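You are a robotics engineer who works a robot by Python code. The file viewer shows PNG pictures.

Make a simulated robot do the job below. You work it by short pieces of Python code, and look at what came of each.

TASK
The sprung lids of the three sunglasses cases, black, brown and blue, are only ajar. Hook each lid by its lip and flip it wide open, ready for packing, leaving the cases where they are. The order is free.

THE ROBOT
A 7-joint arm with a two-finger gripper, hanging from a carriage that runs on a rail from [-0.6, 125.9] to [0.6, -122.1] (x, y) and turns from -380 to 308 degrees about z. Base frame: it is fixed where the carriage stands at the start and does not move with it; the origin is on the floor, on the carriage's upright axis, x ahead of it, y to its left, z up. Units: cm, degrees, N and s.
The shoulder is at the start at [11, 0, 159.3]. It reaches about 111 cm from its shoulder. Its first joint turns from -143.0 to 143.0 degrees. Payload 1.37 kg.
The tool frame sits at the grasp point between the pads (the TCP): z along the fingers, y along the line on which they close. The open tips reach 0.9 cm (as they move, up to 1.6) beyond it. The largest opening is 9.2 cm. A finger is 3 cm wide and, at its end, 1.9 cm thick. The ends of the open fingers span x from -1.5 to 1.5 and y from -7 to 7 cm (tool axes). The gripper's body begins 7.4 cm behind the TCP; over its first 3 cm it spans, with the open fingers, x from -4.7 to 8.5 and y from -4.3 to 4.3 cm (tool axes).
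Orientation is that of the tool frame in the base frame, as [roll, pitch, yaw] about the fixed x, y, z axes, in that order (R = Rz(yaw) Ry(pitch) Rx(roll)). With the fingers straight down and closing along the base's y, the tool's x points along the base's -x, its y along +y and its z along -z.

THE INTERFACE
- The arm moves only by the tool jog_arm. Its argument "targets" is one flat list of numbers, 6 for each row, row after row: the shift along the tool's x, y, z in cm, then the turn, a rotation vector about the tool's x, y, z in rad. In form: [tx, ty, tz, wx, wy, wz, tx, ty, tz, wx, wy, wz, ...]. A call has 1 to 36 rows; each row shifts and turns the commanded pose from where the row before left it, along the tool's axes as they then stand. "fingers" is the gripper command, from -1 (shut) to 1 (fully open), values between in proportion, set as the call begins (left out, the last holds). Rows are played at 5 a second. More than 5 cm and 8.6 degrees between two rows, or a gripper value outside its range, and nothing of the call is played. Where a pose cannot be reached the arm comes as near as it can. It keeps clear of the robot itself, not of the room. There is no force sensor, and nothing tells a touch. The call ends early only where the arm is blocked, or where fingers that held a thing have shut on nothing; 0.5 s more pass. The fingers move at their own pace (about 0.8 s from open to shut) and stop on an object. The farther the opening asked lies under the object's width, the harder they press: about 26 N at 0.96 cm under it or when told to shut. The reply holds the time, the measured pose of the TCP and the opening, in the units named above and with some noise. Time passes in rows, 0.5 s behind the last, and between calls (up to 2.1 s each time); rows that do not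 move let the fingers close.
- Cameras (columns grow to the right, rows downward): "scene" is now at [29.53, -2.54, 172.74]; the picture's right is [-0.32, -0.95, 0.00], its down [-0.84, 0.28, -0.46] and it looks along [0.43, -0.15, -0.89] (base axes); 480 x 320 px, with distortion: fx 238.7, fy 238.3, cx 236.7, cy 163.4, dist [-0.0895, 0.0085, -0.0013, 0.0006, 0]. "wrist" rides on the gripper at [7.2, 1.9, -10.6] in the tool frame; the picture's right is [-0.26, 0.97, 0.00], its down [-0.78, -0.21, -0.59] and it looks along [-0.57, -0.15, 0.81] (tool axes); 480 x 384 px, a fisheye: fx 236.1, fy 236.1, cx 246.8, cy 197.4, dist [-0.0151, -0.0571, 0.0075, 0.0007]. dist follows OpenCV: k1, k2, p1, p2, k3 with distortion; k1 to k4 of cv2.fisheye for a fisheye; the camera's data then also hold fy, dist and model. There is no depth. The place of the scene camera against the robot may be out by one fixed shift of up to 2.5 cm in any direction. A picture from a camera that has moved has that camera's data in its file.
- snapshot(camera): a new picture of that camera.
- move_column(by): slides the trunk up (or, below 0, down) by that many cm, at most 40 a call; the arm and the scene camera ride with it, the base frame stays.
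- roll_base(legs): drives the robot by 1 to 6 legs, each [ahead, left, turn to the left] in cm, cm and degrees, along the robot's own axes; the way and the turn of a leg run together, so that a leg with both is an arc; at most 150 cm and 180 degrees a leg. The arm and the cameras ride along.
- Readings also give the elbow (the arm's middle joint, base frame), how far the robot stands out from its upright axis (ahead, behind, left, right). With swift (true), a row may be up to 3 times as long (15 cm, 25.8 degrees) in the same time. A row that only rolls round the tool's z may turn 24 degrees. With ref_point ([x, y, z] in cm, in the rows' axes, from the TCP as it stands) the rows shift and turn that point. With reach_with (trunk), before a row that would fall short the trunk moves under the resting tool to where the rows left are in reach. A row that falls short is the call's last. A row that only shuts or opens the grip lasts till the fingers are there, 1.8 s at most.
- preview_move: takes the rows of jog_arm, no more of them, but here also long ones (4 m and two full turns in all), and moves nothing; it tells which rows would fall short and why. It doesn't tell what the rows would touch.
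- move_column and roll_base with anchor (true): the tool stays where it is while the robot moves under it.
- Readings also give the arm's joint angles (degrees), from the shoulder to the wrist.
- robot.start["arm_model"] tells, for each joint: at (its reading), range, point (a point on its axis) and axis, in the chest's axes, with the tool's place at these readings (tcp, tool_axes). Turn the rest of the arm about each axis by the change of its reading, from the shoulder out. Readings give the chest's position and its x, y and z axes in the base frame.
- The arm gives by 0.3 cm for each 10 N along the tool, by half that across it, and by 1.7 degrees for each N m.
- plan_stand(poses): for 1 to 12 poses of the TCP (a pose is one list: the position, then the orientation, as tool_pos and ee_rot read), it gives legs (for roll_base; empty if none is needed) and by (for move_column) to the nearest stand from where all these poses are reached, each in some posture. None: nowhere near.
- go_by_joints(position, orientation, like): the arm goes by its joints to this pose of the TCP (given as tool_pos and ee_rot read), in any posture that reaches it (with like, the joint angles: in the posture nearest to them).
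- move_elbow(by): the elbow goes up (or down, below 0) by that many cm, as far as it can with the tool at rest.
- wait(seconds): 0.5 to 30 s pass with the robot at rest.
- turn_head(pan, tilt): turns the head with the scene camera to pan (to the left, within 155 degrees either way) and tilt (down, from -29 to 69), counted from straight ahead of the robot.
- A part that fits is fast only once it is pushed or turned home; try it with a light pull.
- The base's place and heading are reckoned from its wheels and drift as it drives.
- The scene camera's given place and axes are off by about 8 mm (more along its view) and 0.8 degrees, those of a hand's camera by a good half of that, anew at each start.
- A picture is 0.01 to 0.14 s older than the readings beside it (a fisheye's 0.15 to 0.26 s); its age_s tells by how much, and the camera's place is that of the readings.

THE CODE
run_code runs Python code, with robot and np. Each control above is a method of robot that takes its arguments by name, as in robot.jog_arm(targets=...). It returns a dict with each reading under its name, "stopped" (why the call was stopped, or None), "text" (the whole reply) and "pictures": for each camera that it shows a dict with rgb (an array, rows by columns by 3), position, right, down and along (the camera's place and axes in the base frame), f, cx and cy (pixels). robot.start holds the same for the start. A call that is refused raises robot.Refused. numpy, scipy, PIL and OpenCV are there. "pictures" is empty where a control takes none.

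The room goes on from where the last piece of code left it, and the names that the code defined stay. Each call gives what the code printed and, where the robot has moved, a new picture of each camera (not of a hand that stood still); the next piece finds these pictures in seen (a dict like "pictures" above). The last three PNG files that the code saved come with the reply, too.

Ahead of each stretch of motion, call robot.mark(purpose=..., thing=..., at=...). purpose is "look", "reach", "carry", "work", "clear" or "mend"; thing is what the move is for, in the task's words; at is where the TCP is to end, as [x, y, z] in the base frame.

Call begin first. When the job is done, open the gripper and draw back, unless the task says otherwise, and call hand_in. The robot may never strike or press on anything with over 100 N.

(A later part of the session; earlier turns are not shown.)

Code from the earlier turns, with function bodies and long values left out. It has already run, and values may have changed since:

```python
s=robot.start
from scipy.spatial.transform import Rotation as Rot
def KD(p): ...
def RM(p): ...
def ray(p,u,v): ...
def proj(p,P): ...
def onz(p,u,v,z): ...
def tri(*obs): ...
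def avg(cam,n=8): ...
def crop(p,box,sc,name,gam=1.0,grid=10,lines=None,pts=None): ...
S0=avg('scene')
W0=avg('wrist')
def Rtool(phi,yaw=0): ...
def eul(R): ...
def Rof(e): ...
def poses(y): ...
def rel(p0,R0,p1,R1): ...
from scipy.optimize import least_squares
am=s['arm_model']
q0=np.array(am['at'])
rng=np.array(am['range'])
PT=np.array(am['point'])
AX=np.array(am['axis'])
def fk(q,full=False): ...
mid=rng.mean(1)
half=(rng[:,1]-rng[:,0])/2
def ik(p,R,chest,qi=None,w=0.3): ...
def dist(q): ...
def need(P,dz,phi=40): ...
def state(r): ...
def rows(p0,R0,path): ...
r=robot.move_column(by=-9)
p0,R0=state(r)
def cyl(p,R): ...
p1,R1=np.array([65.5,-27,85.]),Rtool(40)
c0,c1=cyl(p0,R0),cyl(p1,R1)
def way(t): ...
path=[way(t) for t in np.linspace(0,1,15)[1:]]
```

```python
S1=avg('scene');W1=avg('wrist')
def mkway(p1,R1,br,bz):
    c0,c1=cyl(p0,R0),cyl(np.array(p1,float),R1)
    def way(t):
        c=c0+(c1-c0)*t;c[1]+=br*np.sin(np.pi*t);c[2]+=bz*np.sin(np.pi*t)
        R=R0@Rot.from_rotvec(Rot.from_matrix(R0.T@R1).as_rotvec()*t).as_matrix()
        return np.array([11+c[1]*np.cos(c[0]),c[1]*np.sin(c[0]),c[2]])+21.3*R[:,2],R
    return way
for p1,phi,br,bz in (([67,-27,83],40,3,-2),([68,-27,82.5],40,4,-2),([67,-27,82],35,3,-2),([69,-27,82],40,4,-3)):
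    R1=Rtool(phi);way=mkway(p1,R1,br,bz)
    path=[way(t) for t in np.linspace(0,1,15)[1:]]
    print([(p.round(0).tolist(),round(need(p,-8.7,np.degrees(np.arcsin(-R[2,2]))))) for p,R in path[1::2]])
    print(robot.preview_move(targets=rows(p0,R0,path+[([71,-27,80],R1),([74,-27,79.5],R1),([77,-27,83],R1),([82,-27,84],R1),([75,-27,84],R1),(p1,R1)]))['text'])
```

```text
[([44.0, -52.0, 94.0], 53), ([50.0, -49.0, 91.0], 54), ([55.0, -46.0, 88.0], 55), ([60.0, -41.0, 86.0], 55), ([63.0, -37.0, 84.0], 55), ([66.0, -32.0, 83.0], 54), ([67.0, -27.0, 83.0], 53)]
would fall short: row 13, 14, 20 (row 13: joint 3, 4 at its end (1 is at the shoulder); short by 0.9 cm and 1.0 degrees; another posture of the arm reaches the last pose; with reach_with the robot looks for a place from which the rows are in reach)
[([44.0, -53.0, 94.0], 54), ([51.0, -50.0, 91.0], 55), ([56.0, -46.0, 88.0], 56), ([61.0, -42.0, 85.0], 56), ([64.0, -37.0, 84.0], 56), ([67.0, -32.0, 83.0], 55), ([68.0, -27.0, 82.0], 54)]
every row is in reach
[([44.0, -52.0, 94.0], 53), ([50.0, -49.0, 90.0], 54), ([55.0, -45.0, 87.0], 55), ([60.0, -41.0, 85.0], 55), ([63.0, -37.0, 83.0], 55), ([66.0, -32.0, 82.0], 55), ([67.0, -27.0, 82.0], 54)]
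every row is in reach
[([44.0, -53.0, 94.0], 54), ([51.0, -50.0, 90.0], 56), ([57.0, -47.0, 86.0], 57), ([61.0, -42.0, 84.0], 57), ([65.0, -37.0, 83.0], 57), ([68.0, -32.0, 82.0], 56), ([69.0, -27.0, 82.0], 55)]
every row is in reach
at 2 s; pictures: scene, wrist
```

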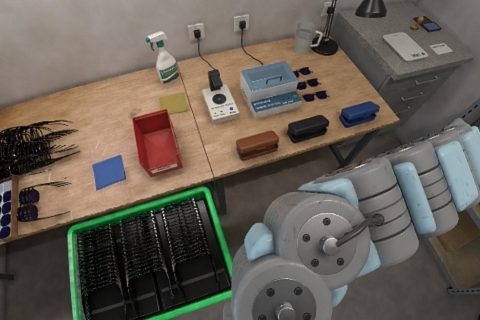

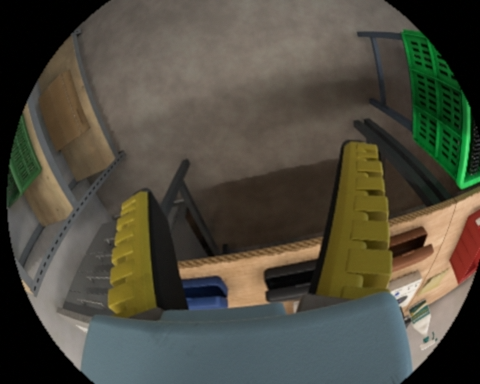

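```python
R1=Rtool(35);way=mkway([67,-27,82],R1,3,-2)
path=[way(t) for t in (0.04,0.11,0.2,0.29,0.38,0.47,0.54,0.58)]
rw=rows(p0,R0,path);pv=robot.preview_move(targets=rw)['text'];print(pv)
if pv.startswith('every'):
    robot.mark(purpose='reach',thing='lip of the brown case lid',at=[67,-27,82])
    r=robot.jog_arm(targets=rw,fingers=-1);print(r['text'],path[-1][0],eul(path[-1][1]))
    cmd=path[-1]
    S2=avg('scene');W2=avg('wrist')
    crop(W2,(0,0,480,384),3,'a.png',0.8,grid=20)
    print({k:v for k,v in W2.items() if k!='rgb'})
```

```text
every row is in reach
t: 3.8
tool_pos: [60.16, -40.99, 84.96]
ee_rot: [179.7, 31.6, 179.8]
opening: 0.02
joint angles: [7.1, 31.3, 32.6, -13.7, 47.8, -12.3, -111.4]
elbow: [40.26, -30.0, 125.0]
joints allow a turn about the tool's z of: [290.0, -60.0]
trunk travel left (down, up): [-33.5, 24.6]
robot x, y, heading: [0.07, -0.29, 0.0]
stands out: [62.2, 14.0, 10.0, 47.2]
chest position: [0.07, 0.1, 141.8]
chest axes: [[1.0, 0.0, 0.0], [0.0, 1.0, 0.0], [0.0, 0.0, 1.0]]
head pan, tilt: [-18.6, 62.9] [ 60.10614043 -41.00807706  84.75254265] [179.98598455  31.94199984 179.95089128]
{'position': array([ 48.43, -38.85,  90.22]), 'right': array([0.2236, 0.9646, 0.1397]), 'down': array([ 0.3546, -0.2141,  0.9102]), 'along': array([ 0.9079, -0.1539, -0.3899]), 'f': 236.1, 'cx': 246.8, 'cy': 197.4, 'fy': 236.1, 'dist': array([-0.0151, -0.0571,  0.0075,  0.0007]), 'model': 'fisheye', 'age_s': 0.199}
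at 4 s; pictures: scene, wrist, a.png
```

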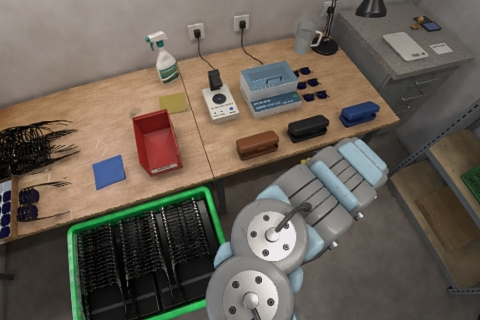

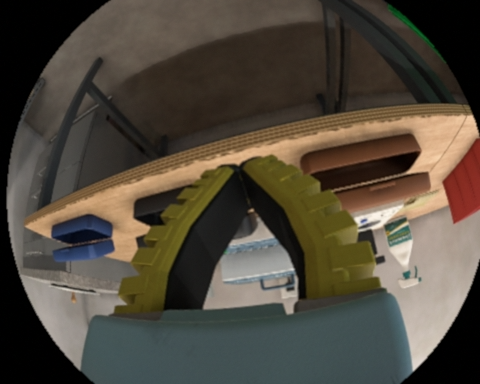

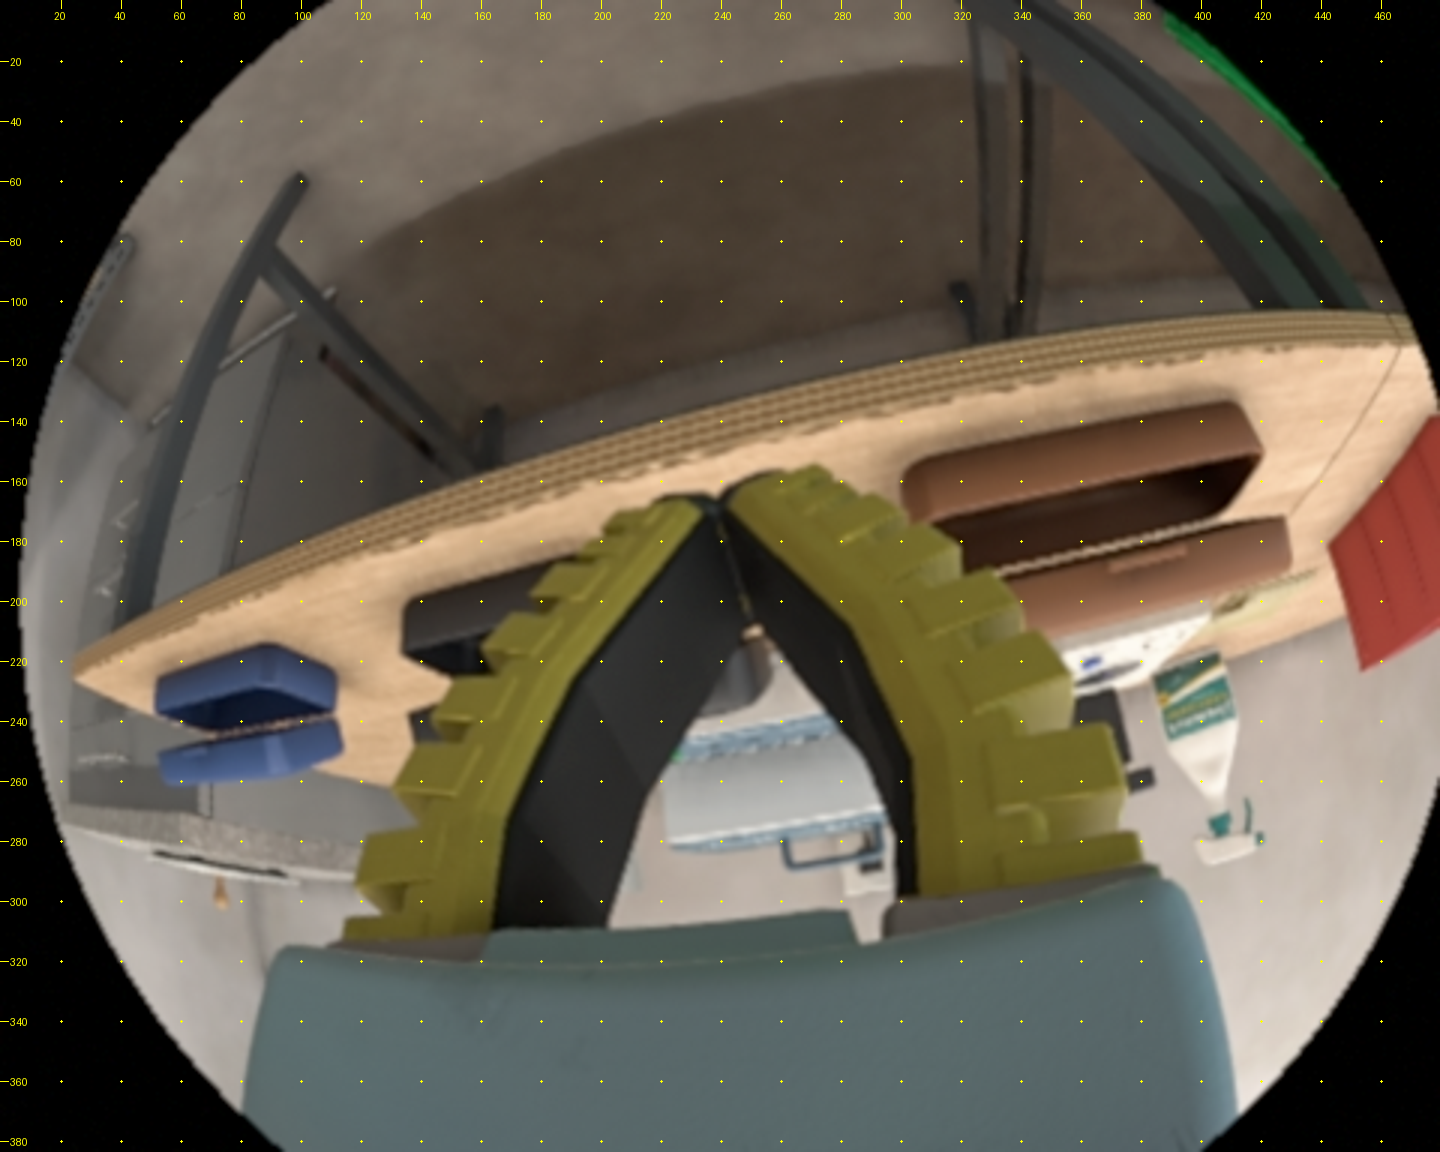

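```python
pc,Rc=state(r)
def tp(x,y,z): return pc+Rc@np.array([x,y,z])
print('cam in tool',Rc.T@(W2['position']-pc))
for uv in ((238,167),(250,208),(222,164),(256,157),(272,155),(212,169)):
    o,d=ray(W2,*uv);o=Rc.T@(o-pc);d=Rc.T@d
    print(uv,'x=1.5',(o+d*(1.5-o[0])/d[0]).round(2),'x=-1.5',(o+d*(-1.5-o[0])/d[0]).round(2))
crop(W2,(190,130,310,240),10,'a.png',0.6,pts=[([tp(x,y,z) for x in (1.5,-1.5) for y in (0,)],c) for z,c in ((0,'red'),(0.9,'cyan'),(1.6,'white'))])
crop(W2,(290,100,480,230),8,'b.png',0.7)
crop(W2,(15,180,165,275),10,'c.png',0.7)
```

```text
cam in tool [  7.2408926    2.15467279 -10.61917885]
(238, 167) x=1.5 [1.5  0.1  0.44] x=-1.5 [-1.5  -0.97  6.22]
(250, 208) x=1.5 [ 1.5   0.73 -3.25] x=-1.5 [-1.5  -0.02  0.61]
(222, 164) x=1.5 [ 1.5  -0.88  1.28] x=-1.5 [-1.5  -2.47  7.49]
(256, 157) x=1.5 [1.5  1.11 1.12] x=-1.5 [-1.5   0.57  7.25]
(272, 155) x=1.5 [1.5  2.   0.91] x=-1.5 [-1.5   1.92  6.94]
(212, 169) x=1.5 [ 1.5  -1.45  0.97] x=-1.5 [-1.5  -3.34  7.02]
at 4 s; pictures: a.png, b.png, c.png
```

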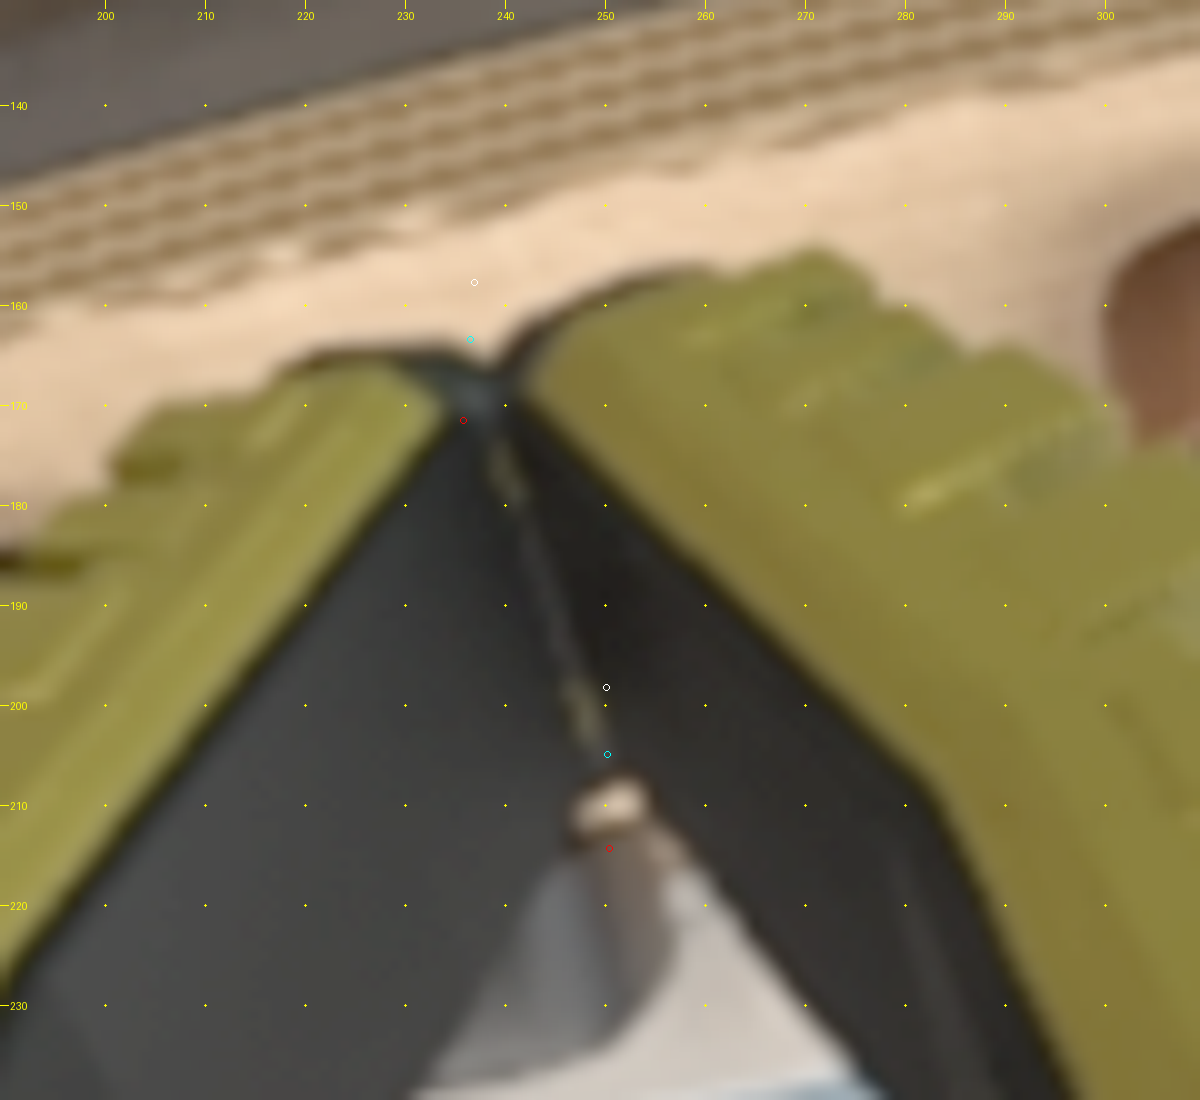

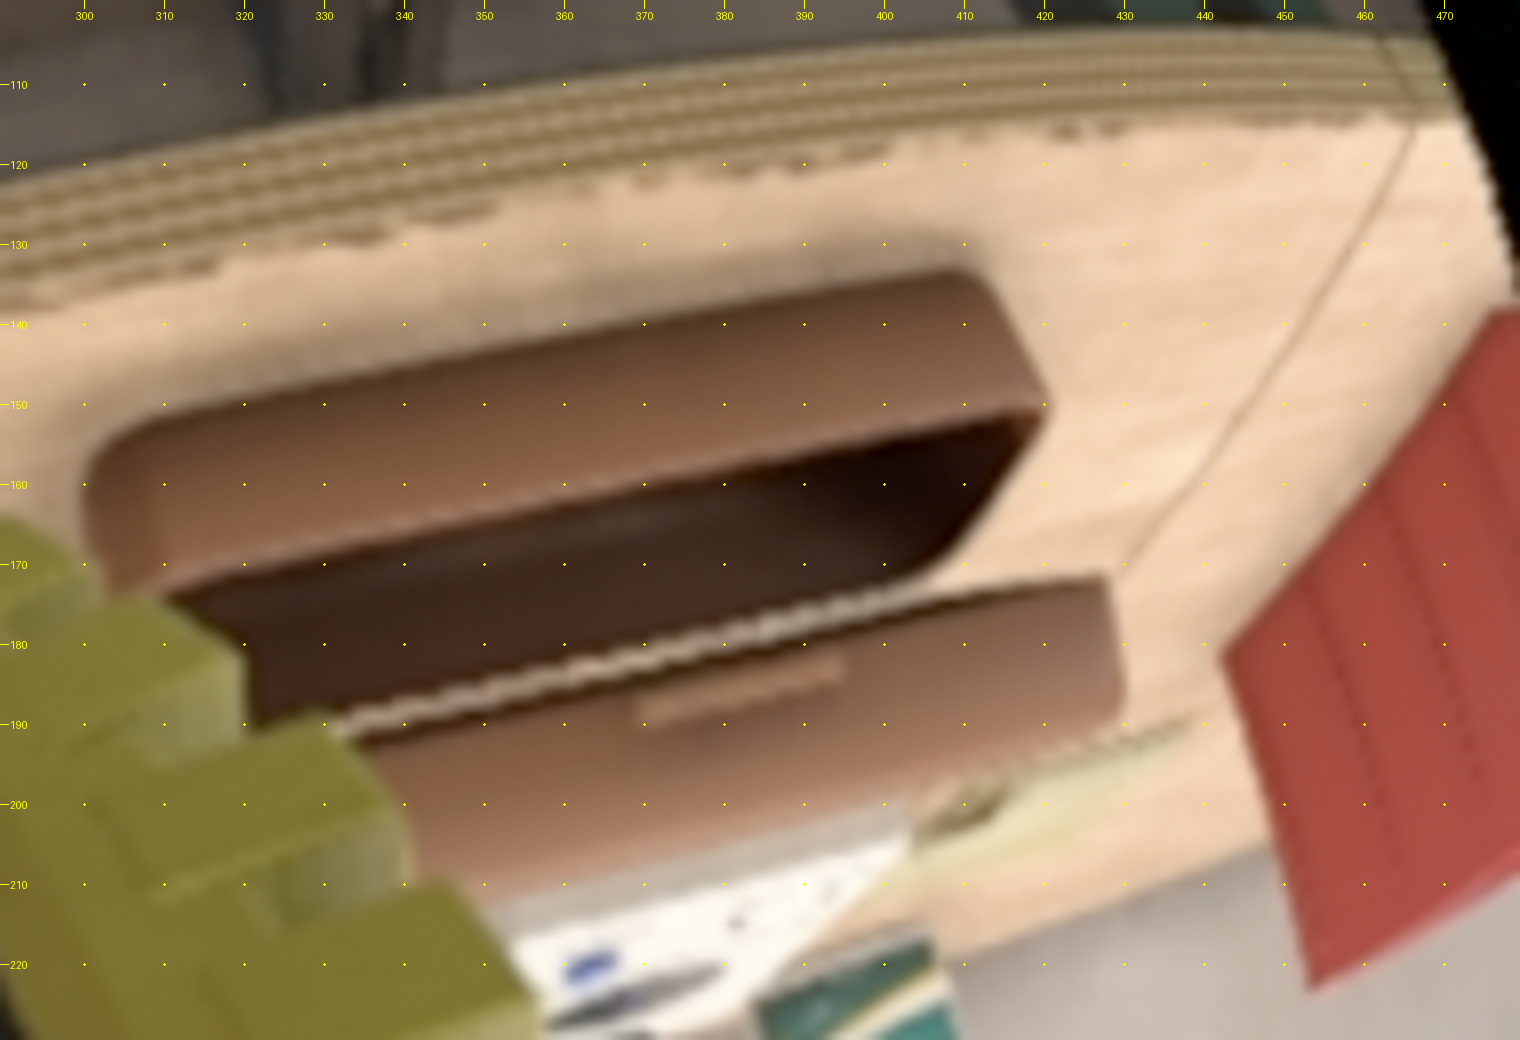

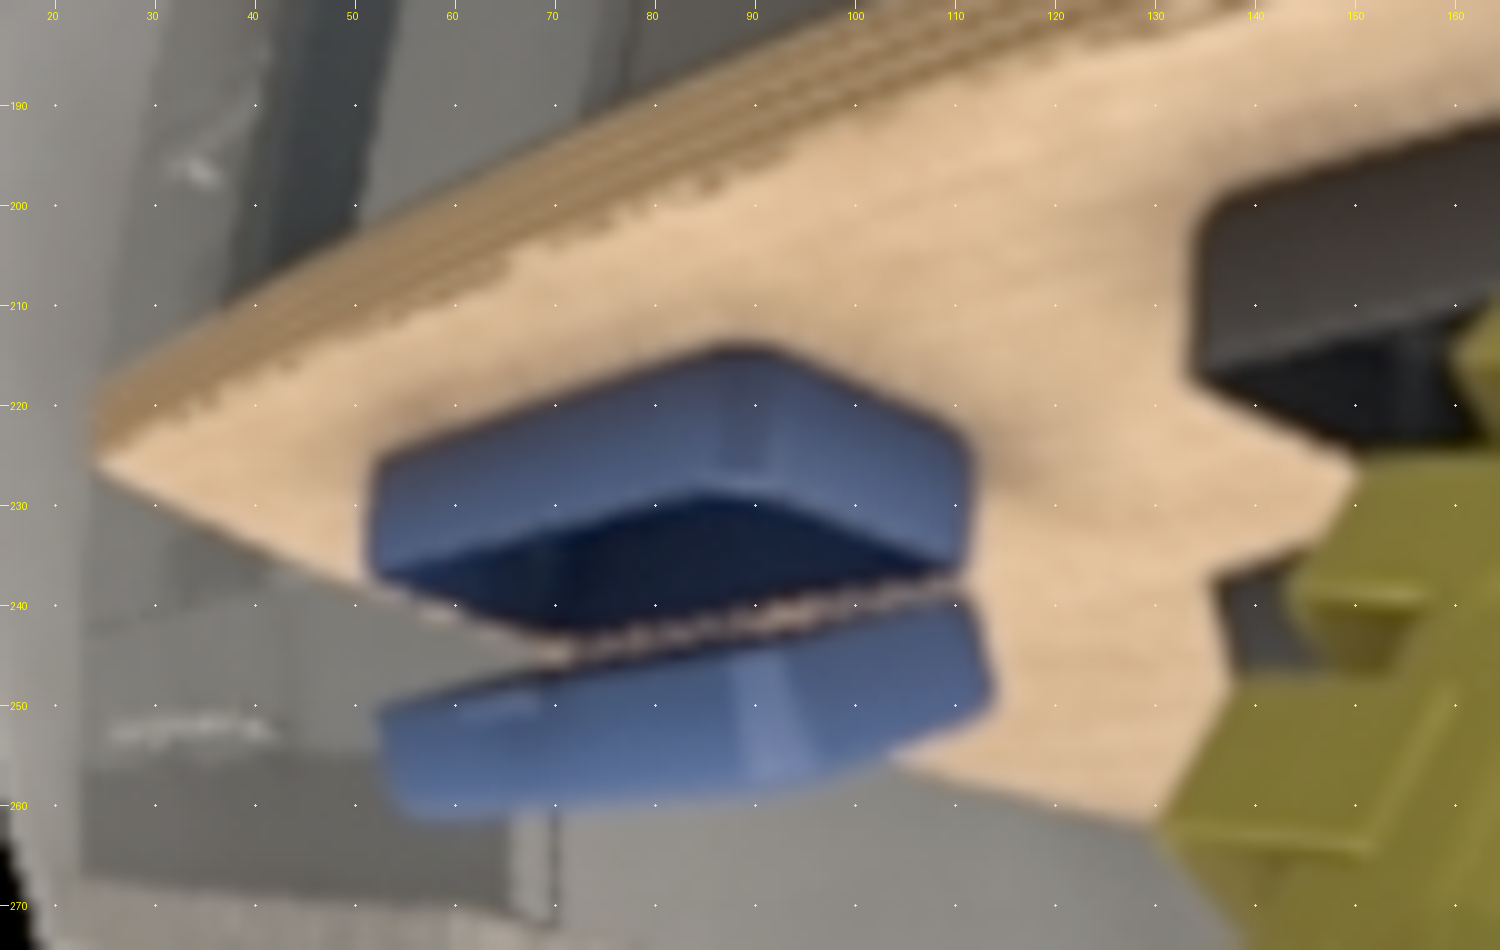

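```python
print('seam',tri((W0,441,183.5),(W2,467,114)))
print('lip L',tri((W0,399.3,224.7),(W2,395,182.7)))
print('lid corner',tri((W0,416,220),(W2,427.7,172)))
print('base rim corner',tri((W0,412,211.5),(W2,421,150)))
print('blue base rim corner',tri((W0,219.5,256.5),(W2,88.5,227.5)))
print('blue lid corner',tri((W0,220,267),(W2,90,244.5)))
print('blue hinge',tri((W0,228.3,270),(W2,111,237.5)))
print('black rim corner',tri((W0,263.3,250.5),(W2,133.3,217)))
print('black lid corner',tri((W0,264,260),(W2,135.3,237.5)))
for uv in ((370,181.7),(370,186),(100,240)):
    o,d=ray(W2,*uv);print(np.degrees(np.arctan2(-d[2],d[0])))
crop(W1,(370,195,460,300),10,'a.png',0.7)
crop(W1,(170,240,335,315),9,'b.png',0.6)
```

```text
seam (array([70.03, -4.42, 75.09]), [0.18, 0.18])
lip L (array([ 73.71, -24.92,  81.7 ]), [0.0, 0.0])
lid corner (array([ 74.68, -18.34,  81.12]), [0.17, 0.17])
base rim corner (array([ 74.68, -17.77,  77.7 ]), [0.19, 0.19])
blue base rim corner (array([ 74.98, -72.32,  77.79]), [0.09, 0.09])
blue lid corner (array([ 75.51, -72.16,  80.86]), [0.02, 0.02])
blue hinge (array([ 80.76, -71.74,  78.25]), [0.13, 0.13])
black rim corner (array([ 74.9 , -60.67,  78.09]), [0.14, 0.14])
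black lid corner (array([ 75.27, -60.65,  81.08]), [0.01, 0.01])
20.391999995259482
19.34256424762942
19.978391007067458
at 4 s; pictures: a.png, b.png
```

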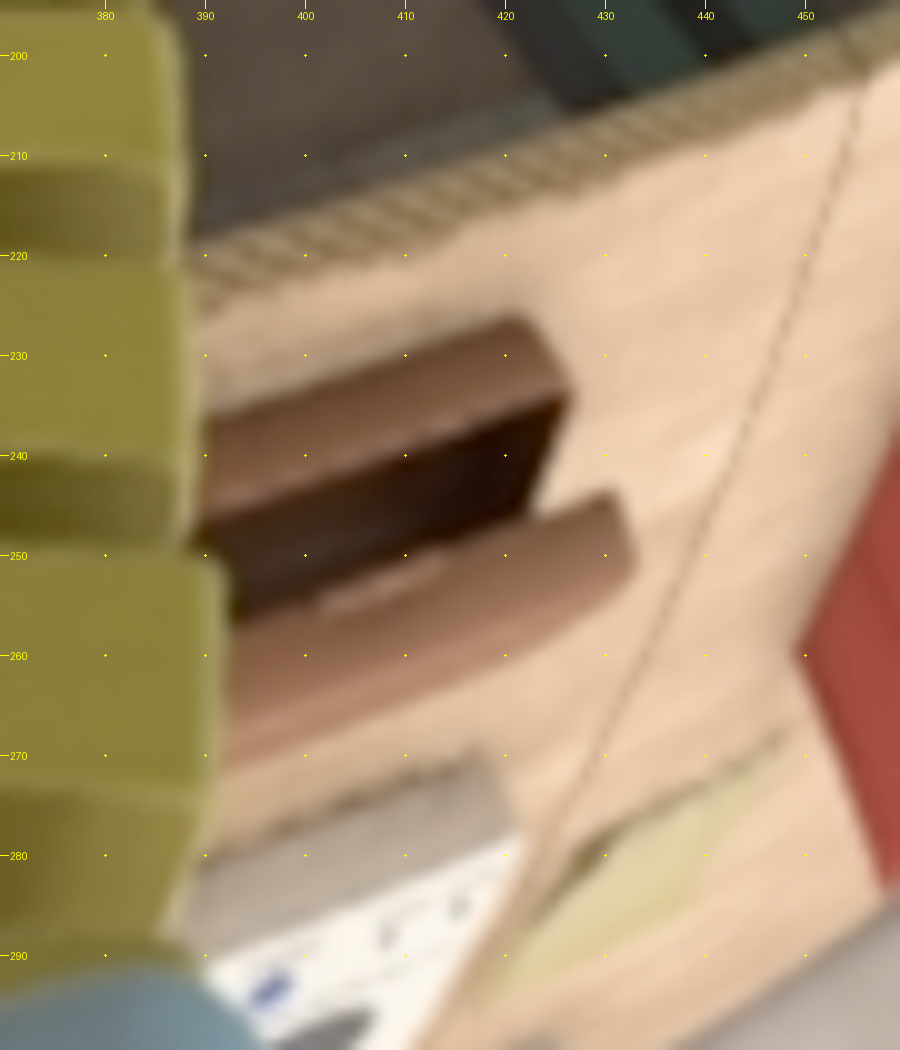

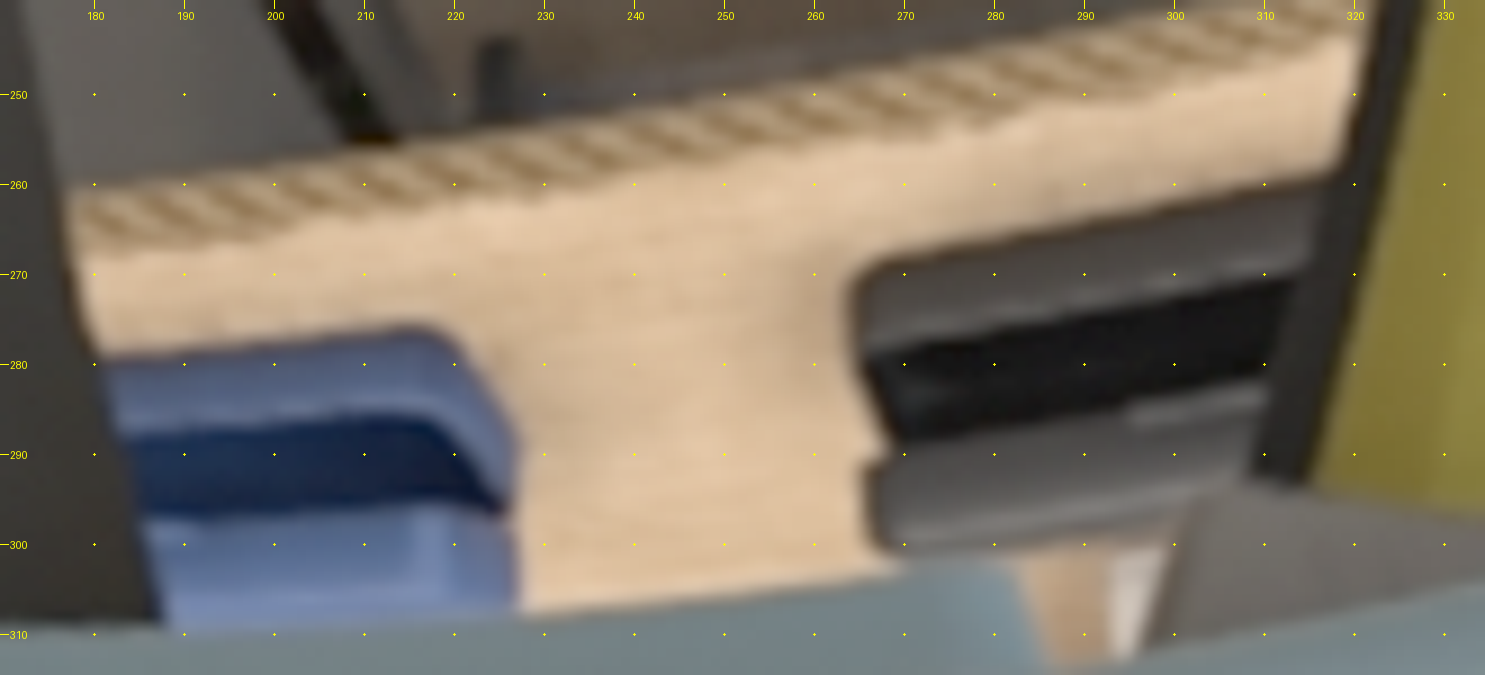

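```python
print('lip R',tri((W1,401.7,255.2),(W2,369,188.7)),'lip L',tri((W1,414,251),(W2,395,182.7)))
print([onz(W2,u,v,77.9).round(2) for u,v in ((310,171.3),(350,164),(390,155.3),(415,150))])
def go(path,check=True,**kw):
    global cmd,r
    rw=rows(cmd[0],cmd[1],path)
    pv=robot.preview_move(targets=rw)['text']
    if not pv.startswith('every'):
        print('NOT PLAYED',pv);return False
    r=robot.jog_arm(targets=rw,**kw);cmd=(np.array(path[-1][0],float),path[-1][1])
    print(r['text']);print('aim',cmd[0].round(2),eul(cmd[1]).round(1),'stopped',r['stopped']);return True
path=[]
for t in (0.63,0.71,0.8,0.88,0.95,1.0):
    p,R=way(t);path.append((p+np.array([1.5,0.2,-1.0])*((t-.58)/.42)**1.5,R))
go(path)
S3=avg('scene');W3=avg('wrist')
crop(W3,(0,60,480,330),3.2,'a.png',0.7,grid=20)
print({k:v for k,v in W3.items() if k!='rgb'})
```

```text
lip R (array([ 74.33, -28.39,  81.46]), [0.08, 0.08]) lip L (array([ 74.9 , -24.25,  81.3 ]), [0.01, 0.01])
[array([ 73.59, -35.15,  77.9 ]), array([ 73.94, -29.91,  77.9 ]), array([ 73.84, -23.93,  77.9 ]), array([ 73.75, -19.41,  77.9 ])]
t: 5.6
tool_pos: [68.51, -26.77, 81.03]
ee_rot: [-179.8, 55.1, -179.9]
opening: 0.02
joint angles: [-20.1, 24.2, 35.2, -14.7, 113.1, -18.5, -143.8]
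elbow: [43.23, -16.76, 115.6]
joints allow a turn about the tool's z of: [320.0, -30.0]
trunk travel left (down, up): [-33.5, 24.6]
robot x, y, heading: [0.07, -0.29, 0.0]
stands out: [70.6, 14.0, 12.4, 33.3]
chest position: [0.06, 0.1, 141.78]
chest axes: [[1.0, 0.0, -0.0001], [0.0, 1.0, 0.0001], [0.0001, -0.0001, 1.0]]
head pan, tilt: [-18.6, 62.9]
aim [ 68.5 -26.8  81. ] [-180.   55. -180.] stopped None
{'position': array([ 55.44, -24.75,  81.31]), 'right': array([0.1508, 0.9653, 0.2131]), 'down': array([-0.0353, -0.2102,  0.977 ]), 'along': array([ 0.9879, -0.1549,  0.0023]), 'f': 236.1, 'cx': 246.8, 'cy': 197.4, 'fy': 236.1, 'dist': array([-0.0151, -0.0571,  0.0075,  0.0007]), 'model': 'fisheye', 'age_s': 0.188}
at 6 s; pictures: scene, wrist, a.png
```

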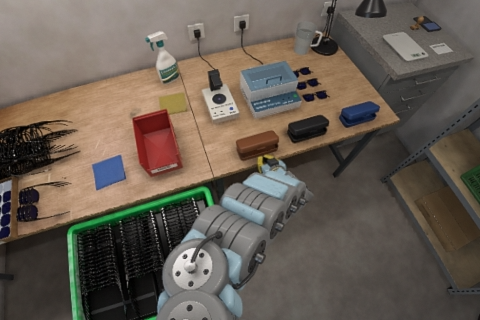

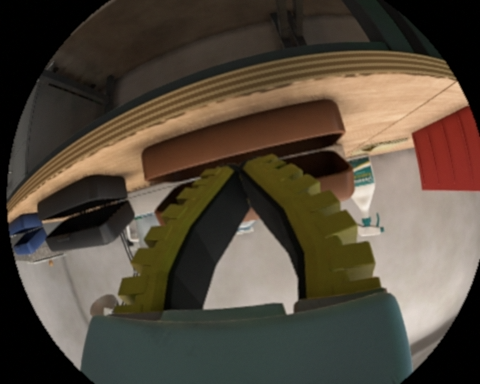

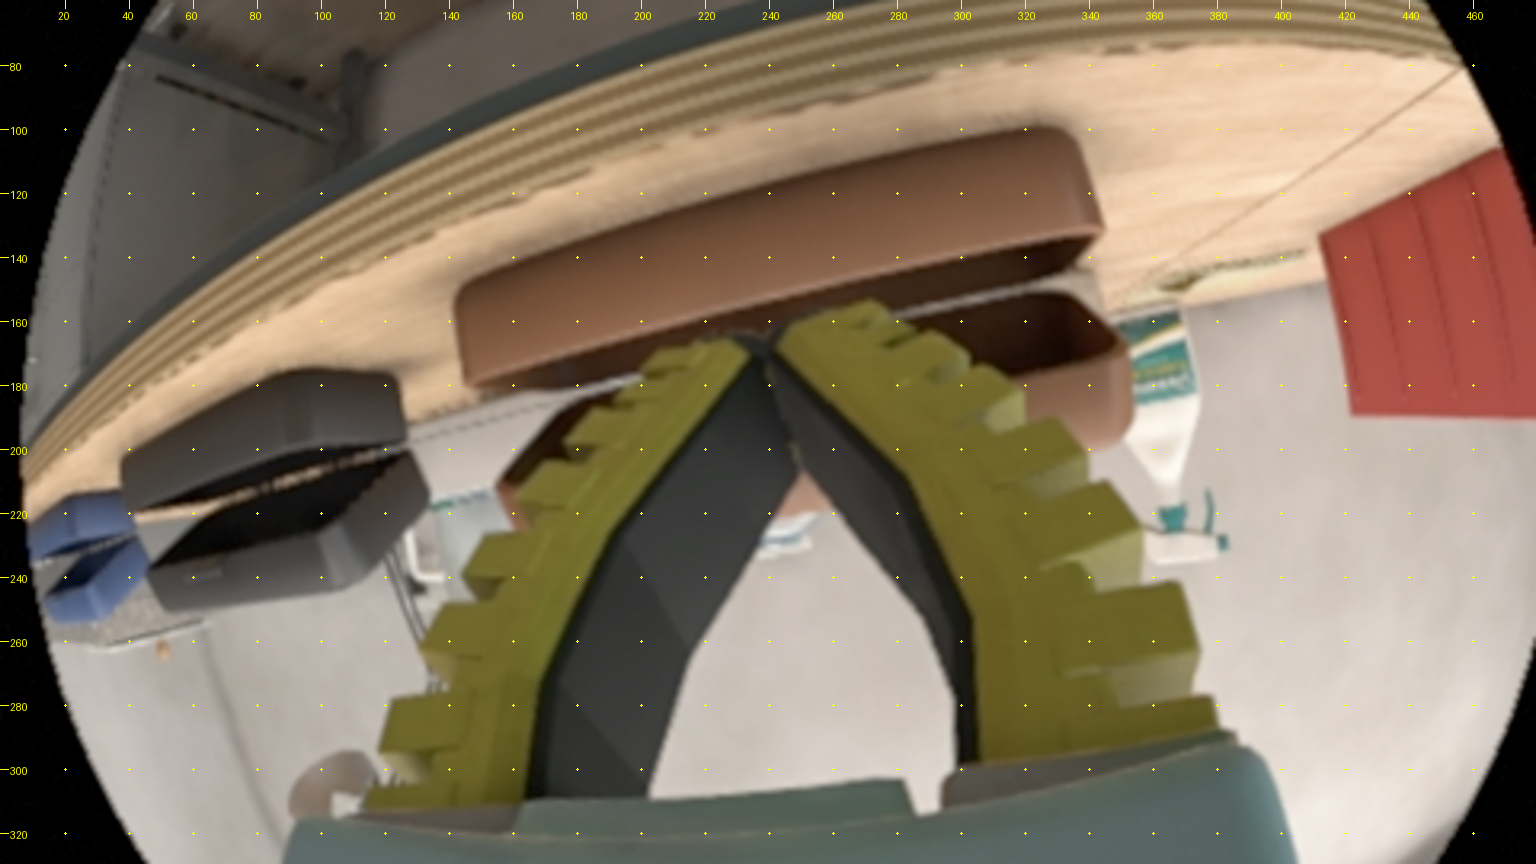

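```python
crop(W3,(130,85,370,230),6.4,'a.png',0.7)
crop(W3,(0,160,150,265),10,'b.png',0.55)
crop(S3,(225,95,395,185),9,'c.png',0.7)
```

```text
at 6 s; pictures: a.png, b.png, c.png
```

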